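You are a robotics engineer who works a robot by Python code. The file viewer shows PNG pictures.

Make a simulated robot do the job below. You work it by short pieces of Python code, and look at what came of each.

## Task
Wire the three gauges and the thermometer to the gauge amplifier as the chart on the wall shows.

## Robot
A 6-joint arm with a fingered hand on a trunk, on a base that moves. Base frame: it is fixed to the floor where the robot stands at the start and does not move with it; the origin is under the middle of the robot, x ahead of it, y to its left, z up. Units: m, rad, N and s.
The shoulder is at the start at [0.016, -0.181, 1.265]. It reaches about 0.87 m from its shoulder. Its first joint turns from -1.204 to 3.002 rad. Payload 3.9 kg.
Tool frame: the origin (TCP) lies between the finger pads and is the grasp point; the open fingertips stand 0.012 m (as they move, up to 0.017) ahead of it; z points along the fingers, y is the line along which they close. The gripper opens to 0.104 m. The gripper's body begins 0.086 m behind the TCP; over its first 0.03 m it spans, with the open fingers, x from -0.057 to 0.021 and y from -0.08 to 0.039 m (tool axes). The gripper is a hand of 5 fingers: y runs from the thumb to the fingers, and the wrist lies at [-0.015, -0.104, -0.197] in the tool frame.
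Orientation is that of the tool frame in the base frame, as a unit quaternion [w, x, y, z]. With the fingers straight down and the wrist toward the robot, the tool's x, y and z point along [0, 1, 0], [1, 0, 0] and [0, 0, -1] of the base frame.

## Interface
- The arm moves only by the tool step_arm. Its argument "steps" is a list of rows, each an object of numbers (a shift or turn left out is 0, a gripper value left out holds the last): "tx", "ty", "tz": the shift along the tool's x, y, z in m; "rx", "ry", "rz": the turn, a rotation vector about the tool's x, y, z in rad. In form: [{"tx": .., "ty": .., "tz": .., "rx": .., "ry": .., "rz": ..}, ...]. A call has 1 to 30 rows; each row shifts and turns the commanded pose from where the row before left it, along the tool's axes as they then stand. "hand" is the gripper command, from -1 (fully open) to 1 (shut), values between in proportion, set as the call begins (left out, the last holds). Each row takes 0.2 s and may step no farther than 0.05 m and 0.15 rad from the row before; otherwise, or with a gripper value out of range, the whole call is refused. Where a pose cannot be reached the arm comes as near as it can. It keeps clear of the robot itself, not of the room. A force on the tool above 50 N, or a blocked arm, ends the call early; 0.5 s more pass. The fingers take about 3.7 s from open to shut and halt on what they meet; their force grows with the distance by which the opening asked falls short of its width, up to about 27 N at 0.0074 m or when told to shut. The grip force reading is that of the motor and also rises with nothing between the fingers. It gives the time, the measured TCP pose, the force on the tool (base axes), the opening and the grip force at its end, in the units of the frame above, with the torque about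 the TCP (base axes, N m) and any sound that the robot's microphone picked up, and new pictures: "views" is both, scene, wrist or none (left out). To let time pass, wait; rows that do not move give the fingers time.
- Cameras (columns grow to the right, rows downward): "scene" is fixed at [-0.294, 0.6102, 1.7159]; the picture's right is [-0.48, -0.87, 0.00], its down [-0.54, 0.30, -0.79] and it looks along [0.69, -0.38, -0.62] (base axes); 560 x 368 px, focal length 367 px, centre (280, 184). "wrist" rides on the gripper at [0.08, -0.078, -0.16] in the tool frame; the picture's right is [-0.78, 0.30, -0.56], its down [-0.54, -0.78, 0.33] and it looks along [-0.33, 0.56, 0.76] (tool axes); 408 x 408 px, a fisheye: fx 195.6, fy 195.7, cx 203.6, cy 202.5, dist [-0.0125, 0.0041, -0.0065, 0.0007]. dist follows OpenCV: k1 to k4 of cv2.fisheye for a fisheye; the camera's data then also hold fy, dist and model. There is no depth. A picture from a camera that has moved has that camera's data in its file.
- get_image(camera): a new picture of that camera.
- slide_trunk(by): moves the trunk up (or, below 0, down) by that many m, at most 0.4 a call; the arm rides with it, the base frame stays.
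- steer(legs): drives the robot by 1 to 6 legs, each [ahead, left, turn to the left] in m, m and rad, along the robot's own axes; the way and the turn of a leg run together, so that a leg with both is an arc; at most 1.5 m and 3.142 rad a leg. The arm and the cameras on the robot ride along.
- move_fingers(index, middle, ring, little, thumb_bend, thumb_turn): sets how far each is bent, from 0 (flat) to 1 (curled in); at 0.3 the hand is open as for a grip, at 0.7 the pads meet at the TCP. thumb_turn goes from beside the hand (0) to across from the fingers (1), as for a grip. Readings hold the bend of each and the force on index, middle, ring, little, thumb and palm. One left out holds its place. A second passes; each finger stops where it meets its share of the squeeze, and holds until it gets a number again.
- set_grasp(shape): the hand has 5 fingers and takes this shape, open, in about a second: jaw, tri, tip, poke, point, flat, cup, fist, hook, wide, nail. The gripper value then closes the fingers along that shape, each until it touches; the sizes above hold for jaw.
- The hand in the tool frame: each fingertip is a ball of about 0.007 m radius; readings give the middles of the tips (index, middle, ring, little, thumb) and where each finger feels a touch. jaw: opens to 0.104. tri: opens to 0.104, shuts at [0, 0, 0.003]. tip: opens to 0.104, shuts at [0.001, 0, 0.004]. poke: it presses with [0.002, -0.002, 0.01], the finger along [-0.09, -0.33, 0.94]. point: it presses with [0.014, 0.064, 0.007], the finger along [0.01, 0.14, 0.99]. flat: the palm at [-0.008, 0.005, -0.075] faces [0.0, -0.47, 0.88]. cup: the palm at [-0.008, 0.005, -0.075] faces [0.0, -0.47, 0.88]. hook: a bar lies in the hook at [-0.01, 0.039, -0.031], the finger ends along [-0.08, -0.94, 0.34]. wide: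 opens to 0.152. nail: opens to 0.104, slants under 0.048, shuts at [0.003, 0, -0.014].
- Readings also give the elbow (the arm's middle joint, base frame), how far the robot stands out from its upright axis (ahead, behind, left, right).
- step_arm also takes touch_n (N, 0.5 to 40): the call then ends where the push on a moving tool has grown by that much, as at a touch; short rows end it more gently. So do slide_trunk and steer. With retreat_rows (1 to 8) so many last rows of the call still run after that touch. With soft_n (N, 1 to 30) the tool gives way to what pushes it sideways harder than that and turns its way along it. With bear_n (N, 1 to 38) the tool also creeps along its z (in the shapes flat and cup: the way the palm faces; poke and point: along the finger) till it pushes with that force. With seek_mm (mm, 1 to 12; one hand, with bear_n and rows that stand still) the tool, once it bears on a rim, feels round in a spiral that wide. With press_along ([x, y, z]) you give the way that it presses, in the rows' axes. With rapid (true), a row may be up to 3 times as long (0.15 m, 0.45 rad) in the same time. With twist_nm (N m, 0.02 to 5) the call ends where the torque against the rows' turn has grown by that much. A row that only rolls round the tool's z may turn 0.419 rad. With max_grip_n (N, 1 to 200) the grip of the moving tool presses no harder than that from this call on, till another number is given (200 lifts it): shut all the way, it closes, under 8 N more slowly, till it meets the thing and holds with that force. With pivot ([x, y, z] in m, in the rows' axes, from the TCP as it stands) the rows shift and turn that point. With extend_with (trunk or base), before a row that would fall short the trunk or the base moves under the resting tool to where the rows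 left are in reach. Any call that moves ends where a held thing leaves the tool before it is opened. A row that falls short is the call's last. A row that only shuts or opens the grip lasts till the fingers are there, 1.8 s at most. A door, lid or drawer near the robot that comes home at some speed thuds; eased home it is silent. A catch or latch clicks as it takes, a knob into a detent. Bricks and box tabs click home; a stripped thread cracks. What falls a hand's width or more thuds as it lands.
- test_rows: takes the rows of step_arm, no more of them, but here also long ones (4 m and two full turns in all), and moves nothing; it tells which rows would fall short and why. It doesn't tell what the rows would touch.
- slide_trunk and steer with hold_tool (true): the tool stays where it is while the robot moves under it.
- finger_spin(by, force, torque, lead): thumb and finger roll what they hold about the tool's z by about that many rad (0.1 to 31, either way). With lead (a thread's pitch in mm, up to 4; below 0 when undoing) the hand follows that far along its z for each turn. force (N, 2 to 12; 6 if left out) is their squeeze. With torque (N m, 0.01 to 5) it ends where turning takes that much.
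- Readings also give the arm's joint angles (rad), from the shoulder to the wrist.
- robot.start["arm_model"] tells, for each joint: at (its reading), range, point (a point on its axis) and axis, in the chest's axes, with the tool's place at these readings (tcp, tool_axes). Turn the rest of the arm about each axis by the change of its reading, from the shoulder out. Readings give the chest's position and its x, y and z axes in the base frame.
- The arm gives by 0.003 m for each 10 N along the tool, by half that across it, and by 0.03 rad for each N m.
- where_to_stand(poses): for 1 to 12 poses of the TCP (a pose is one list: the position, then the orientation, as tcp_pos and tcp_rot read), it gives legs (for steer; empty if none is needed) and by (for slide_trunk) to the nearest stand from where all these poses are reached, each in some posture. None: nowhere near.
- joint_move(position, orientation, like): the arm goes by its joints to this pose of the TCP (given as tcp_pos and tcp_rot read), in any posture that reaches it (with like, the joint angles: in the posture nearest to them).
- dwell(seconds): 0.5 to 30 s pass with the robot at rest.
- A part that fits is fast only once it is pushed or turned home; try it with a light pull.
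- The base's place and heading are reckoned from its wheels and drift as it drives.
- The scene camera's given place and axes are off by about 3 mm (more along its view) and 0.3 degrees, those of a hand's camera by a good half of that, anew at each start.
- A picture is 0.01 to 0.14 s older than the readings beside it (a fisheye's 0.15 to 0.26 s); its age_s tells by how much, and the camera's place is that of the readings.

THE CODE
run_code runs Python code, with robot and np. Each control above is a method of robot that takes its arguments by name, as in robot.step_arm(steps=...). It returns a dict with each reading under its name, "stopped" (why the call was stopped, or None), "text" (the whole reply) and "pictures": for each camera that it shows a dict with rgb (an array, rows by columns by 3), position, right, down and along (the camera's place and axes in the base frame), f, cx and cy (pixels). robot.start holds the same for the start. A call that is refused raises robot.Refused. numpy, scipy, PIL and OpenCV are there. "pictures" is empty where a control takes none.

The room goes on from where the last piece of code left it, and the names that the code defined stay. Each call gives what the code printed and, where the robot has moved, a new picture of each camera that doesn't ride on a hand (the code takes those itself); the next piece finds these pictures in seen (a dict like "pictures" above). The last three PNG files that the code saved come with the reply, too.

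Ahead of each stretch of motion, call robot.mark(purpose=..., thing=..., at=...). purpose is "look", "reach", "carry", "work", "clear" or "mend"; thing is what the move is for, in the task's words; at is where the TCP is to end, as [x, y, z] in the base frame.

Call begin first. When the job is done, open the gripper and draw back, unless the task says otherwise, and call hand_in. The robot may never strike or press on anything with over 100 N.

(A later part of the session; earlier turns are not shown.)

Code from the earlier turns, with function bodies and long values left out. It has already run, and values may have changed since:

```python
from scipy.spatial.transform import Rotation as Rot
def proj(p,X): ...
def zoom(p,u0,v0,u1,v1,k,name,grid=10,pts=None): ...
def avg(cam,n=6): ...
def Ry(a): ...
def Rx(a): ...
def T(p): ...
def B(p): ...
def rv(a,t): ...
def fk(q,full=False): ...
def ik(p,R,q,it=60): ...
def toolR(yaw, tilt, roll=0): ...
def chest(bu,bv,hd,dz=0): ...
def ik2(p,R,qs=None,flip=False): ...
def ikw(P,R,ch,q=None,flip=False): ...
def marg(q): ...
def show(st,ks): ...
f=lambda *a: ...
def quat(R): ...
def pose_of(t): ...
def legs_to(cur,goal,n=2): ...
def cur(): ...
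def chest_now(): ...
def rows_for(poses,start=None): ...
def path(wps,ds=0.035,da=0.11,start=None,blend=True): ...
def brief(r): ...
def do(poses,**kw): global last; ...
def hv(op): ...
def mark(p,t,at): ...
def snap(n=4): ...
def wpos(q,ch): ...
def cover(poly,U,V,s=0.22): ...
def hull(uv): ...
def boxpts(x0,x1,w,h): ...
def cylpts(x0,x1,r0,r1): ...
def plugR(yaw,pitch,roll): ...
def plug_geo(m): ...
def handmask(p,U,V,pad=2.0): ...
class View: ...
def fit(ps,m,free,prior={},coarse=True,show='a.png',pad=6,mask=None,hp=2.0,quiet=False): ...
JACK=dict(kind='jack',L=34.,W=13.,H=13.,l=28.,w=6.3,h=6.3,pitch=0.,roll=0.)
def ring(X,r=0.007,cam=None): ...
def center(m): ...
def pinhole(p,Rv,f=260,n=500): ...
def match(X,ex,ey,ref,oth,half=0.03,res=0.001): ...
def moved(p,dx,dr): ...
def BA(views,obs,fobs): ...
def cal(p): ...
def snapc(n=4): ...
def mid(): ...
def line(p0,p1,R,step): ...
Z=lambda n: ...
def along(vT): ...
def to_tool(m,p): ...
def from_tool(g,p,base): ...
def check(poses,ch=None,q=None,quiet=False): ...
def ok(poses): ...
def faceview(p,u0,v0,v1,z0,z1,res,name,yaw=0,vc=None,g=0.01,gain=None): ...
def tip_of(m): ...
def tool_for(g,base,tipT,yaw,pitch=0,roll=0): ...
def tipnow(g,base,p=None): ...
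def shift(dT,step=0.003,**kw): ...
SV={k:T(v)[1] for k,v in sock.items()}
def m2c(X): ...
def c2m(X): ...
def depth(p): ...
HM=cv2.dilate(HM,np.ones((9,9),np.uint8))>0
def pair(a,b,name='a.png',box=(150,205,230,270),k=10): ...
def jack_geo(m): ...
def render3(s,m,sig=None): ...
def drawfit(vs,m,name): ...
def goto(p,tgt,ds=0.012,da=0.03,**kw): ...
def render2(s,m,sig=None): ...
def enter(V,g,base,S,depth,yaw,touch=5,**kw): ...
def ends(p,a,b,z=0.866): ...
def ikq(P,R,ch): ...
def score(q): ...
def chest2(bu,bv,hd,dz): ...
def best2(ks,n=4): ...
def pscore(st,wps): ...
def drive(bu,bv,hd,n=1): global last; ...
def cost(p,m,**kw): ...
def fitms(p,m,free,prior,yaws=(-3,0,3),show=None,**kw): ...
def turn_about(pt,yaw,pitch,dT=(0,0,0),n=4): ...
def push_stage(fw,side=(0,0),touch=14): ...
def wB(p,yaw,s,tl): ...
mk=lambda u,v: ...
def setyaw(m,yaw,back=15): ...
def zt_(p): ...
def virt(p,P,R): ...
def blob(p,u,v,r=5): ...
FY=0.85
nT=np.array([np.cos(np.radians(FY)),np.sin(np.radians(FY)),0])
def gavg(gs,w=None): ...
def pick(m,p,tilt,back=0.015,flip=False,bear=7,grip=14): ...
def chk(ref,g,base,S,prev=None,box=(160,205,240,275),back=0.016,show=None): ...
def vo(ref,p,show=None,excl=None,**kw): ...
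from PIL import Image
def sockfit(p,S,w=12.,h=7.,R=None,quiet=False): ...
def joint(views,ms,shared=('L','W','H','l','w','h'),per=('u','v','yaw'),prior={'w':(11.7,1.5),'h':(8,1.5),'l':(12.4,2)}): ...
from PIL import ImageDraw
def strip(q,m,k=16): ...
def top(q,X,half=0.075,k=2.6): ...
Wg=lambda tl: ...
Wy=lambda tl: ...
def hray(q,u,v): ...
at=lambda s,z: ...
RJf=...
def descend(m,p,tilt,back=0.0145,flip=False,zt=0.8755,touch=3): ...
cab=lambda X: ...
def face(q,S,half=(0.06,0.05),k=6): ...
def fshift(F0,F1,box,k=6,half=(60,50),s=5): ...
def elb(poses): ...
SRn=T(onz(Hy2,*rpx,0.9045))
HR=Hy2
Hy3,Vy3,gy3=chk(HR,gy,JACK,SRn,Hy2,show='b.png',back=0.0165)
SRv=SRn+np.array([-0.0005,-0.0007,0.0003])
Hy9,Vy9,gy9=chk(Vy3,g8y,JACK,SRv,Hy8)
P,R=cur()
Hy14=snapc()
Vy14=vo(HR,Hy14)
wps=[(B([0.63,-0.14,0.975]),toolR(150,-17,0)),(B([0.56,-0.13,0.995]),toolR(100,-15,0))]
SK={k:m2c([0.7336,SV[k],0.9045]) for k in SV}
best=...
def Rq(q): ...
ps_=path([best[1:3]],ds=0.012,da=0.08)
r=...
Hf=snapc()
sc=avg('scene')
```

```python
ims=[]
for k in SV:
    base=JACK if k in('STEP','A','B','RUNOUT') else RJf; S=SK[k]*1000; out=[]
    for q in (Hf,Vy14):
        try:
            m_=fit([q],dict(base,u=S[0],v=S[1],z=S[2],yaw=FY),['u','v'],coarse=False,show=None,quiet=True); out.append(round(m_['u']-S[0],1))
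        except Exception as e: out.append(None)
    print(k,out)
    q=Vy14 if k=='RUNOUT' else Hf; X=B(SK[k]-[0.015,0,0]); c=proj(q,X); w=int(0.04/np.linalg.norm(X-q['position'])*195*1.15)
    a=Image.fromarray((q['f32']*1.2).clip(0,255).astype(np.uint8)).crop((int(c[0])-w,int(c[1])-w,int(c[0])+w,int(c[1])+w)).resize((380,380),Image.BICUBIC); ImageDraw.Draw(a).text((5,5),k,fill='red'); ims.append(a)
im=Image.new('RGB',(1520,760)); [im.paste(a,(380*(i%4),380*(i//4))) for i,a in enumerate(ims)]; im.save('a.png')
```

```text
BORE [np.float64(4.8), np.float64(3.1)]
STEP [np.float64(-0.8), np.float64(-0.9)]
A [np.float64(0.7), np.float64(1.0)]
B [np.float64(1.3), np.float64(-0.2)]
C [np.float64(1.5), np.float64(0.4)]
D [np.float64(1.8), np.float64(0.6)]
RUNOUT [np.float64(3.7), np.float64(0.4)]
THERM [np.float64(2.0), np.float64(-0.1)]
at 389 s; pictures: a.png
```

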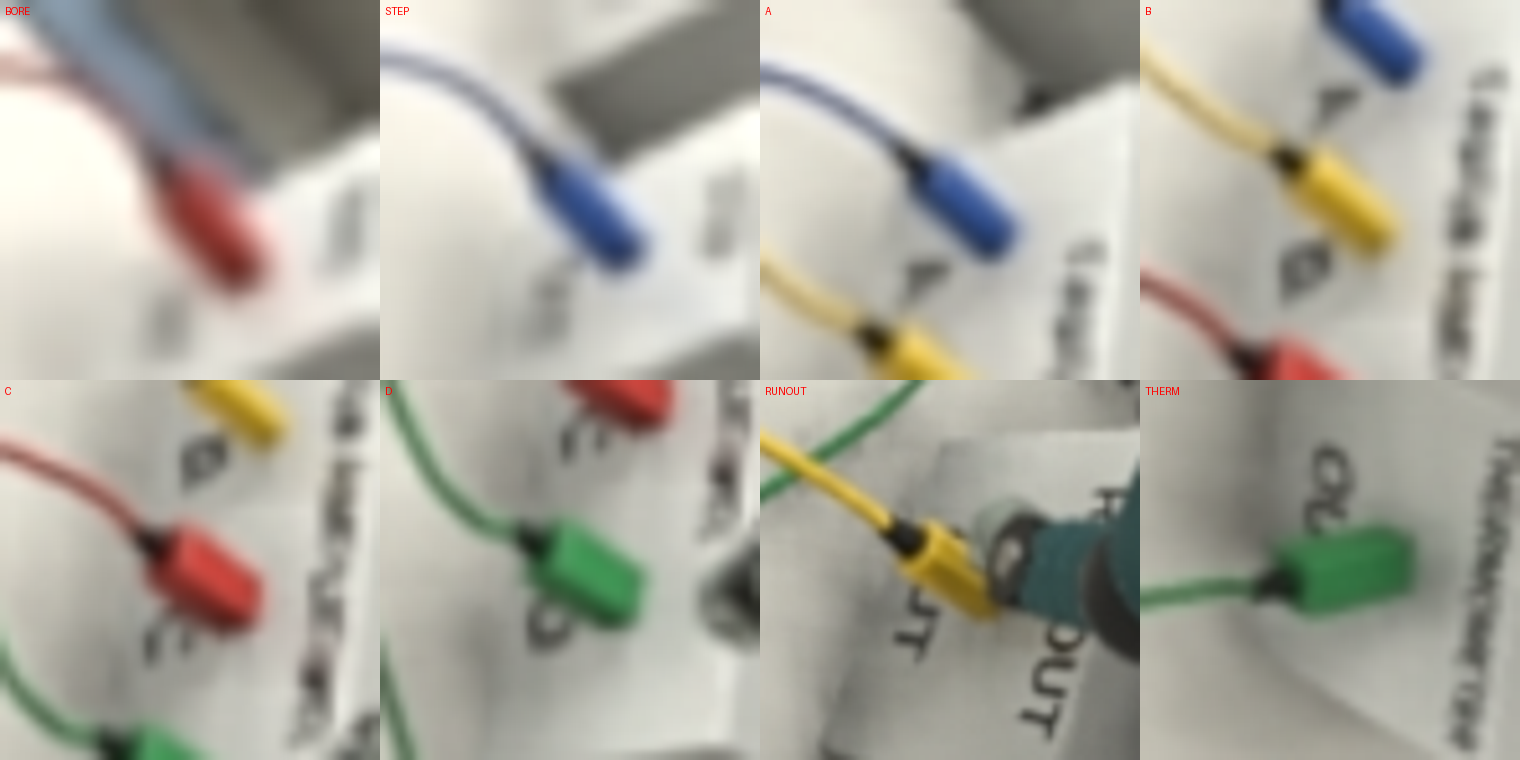

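Request:
hand_in()

```text
Handed in.
```

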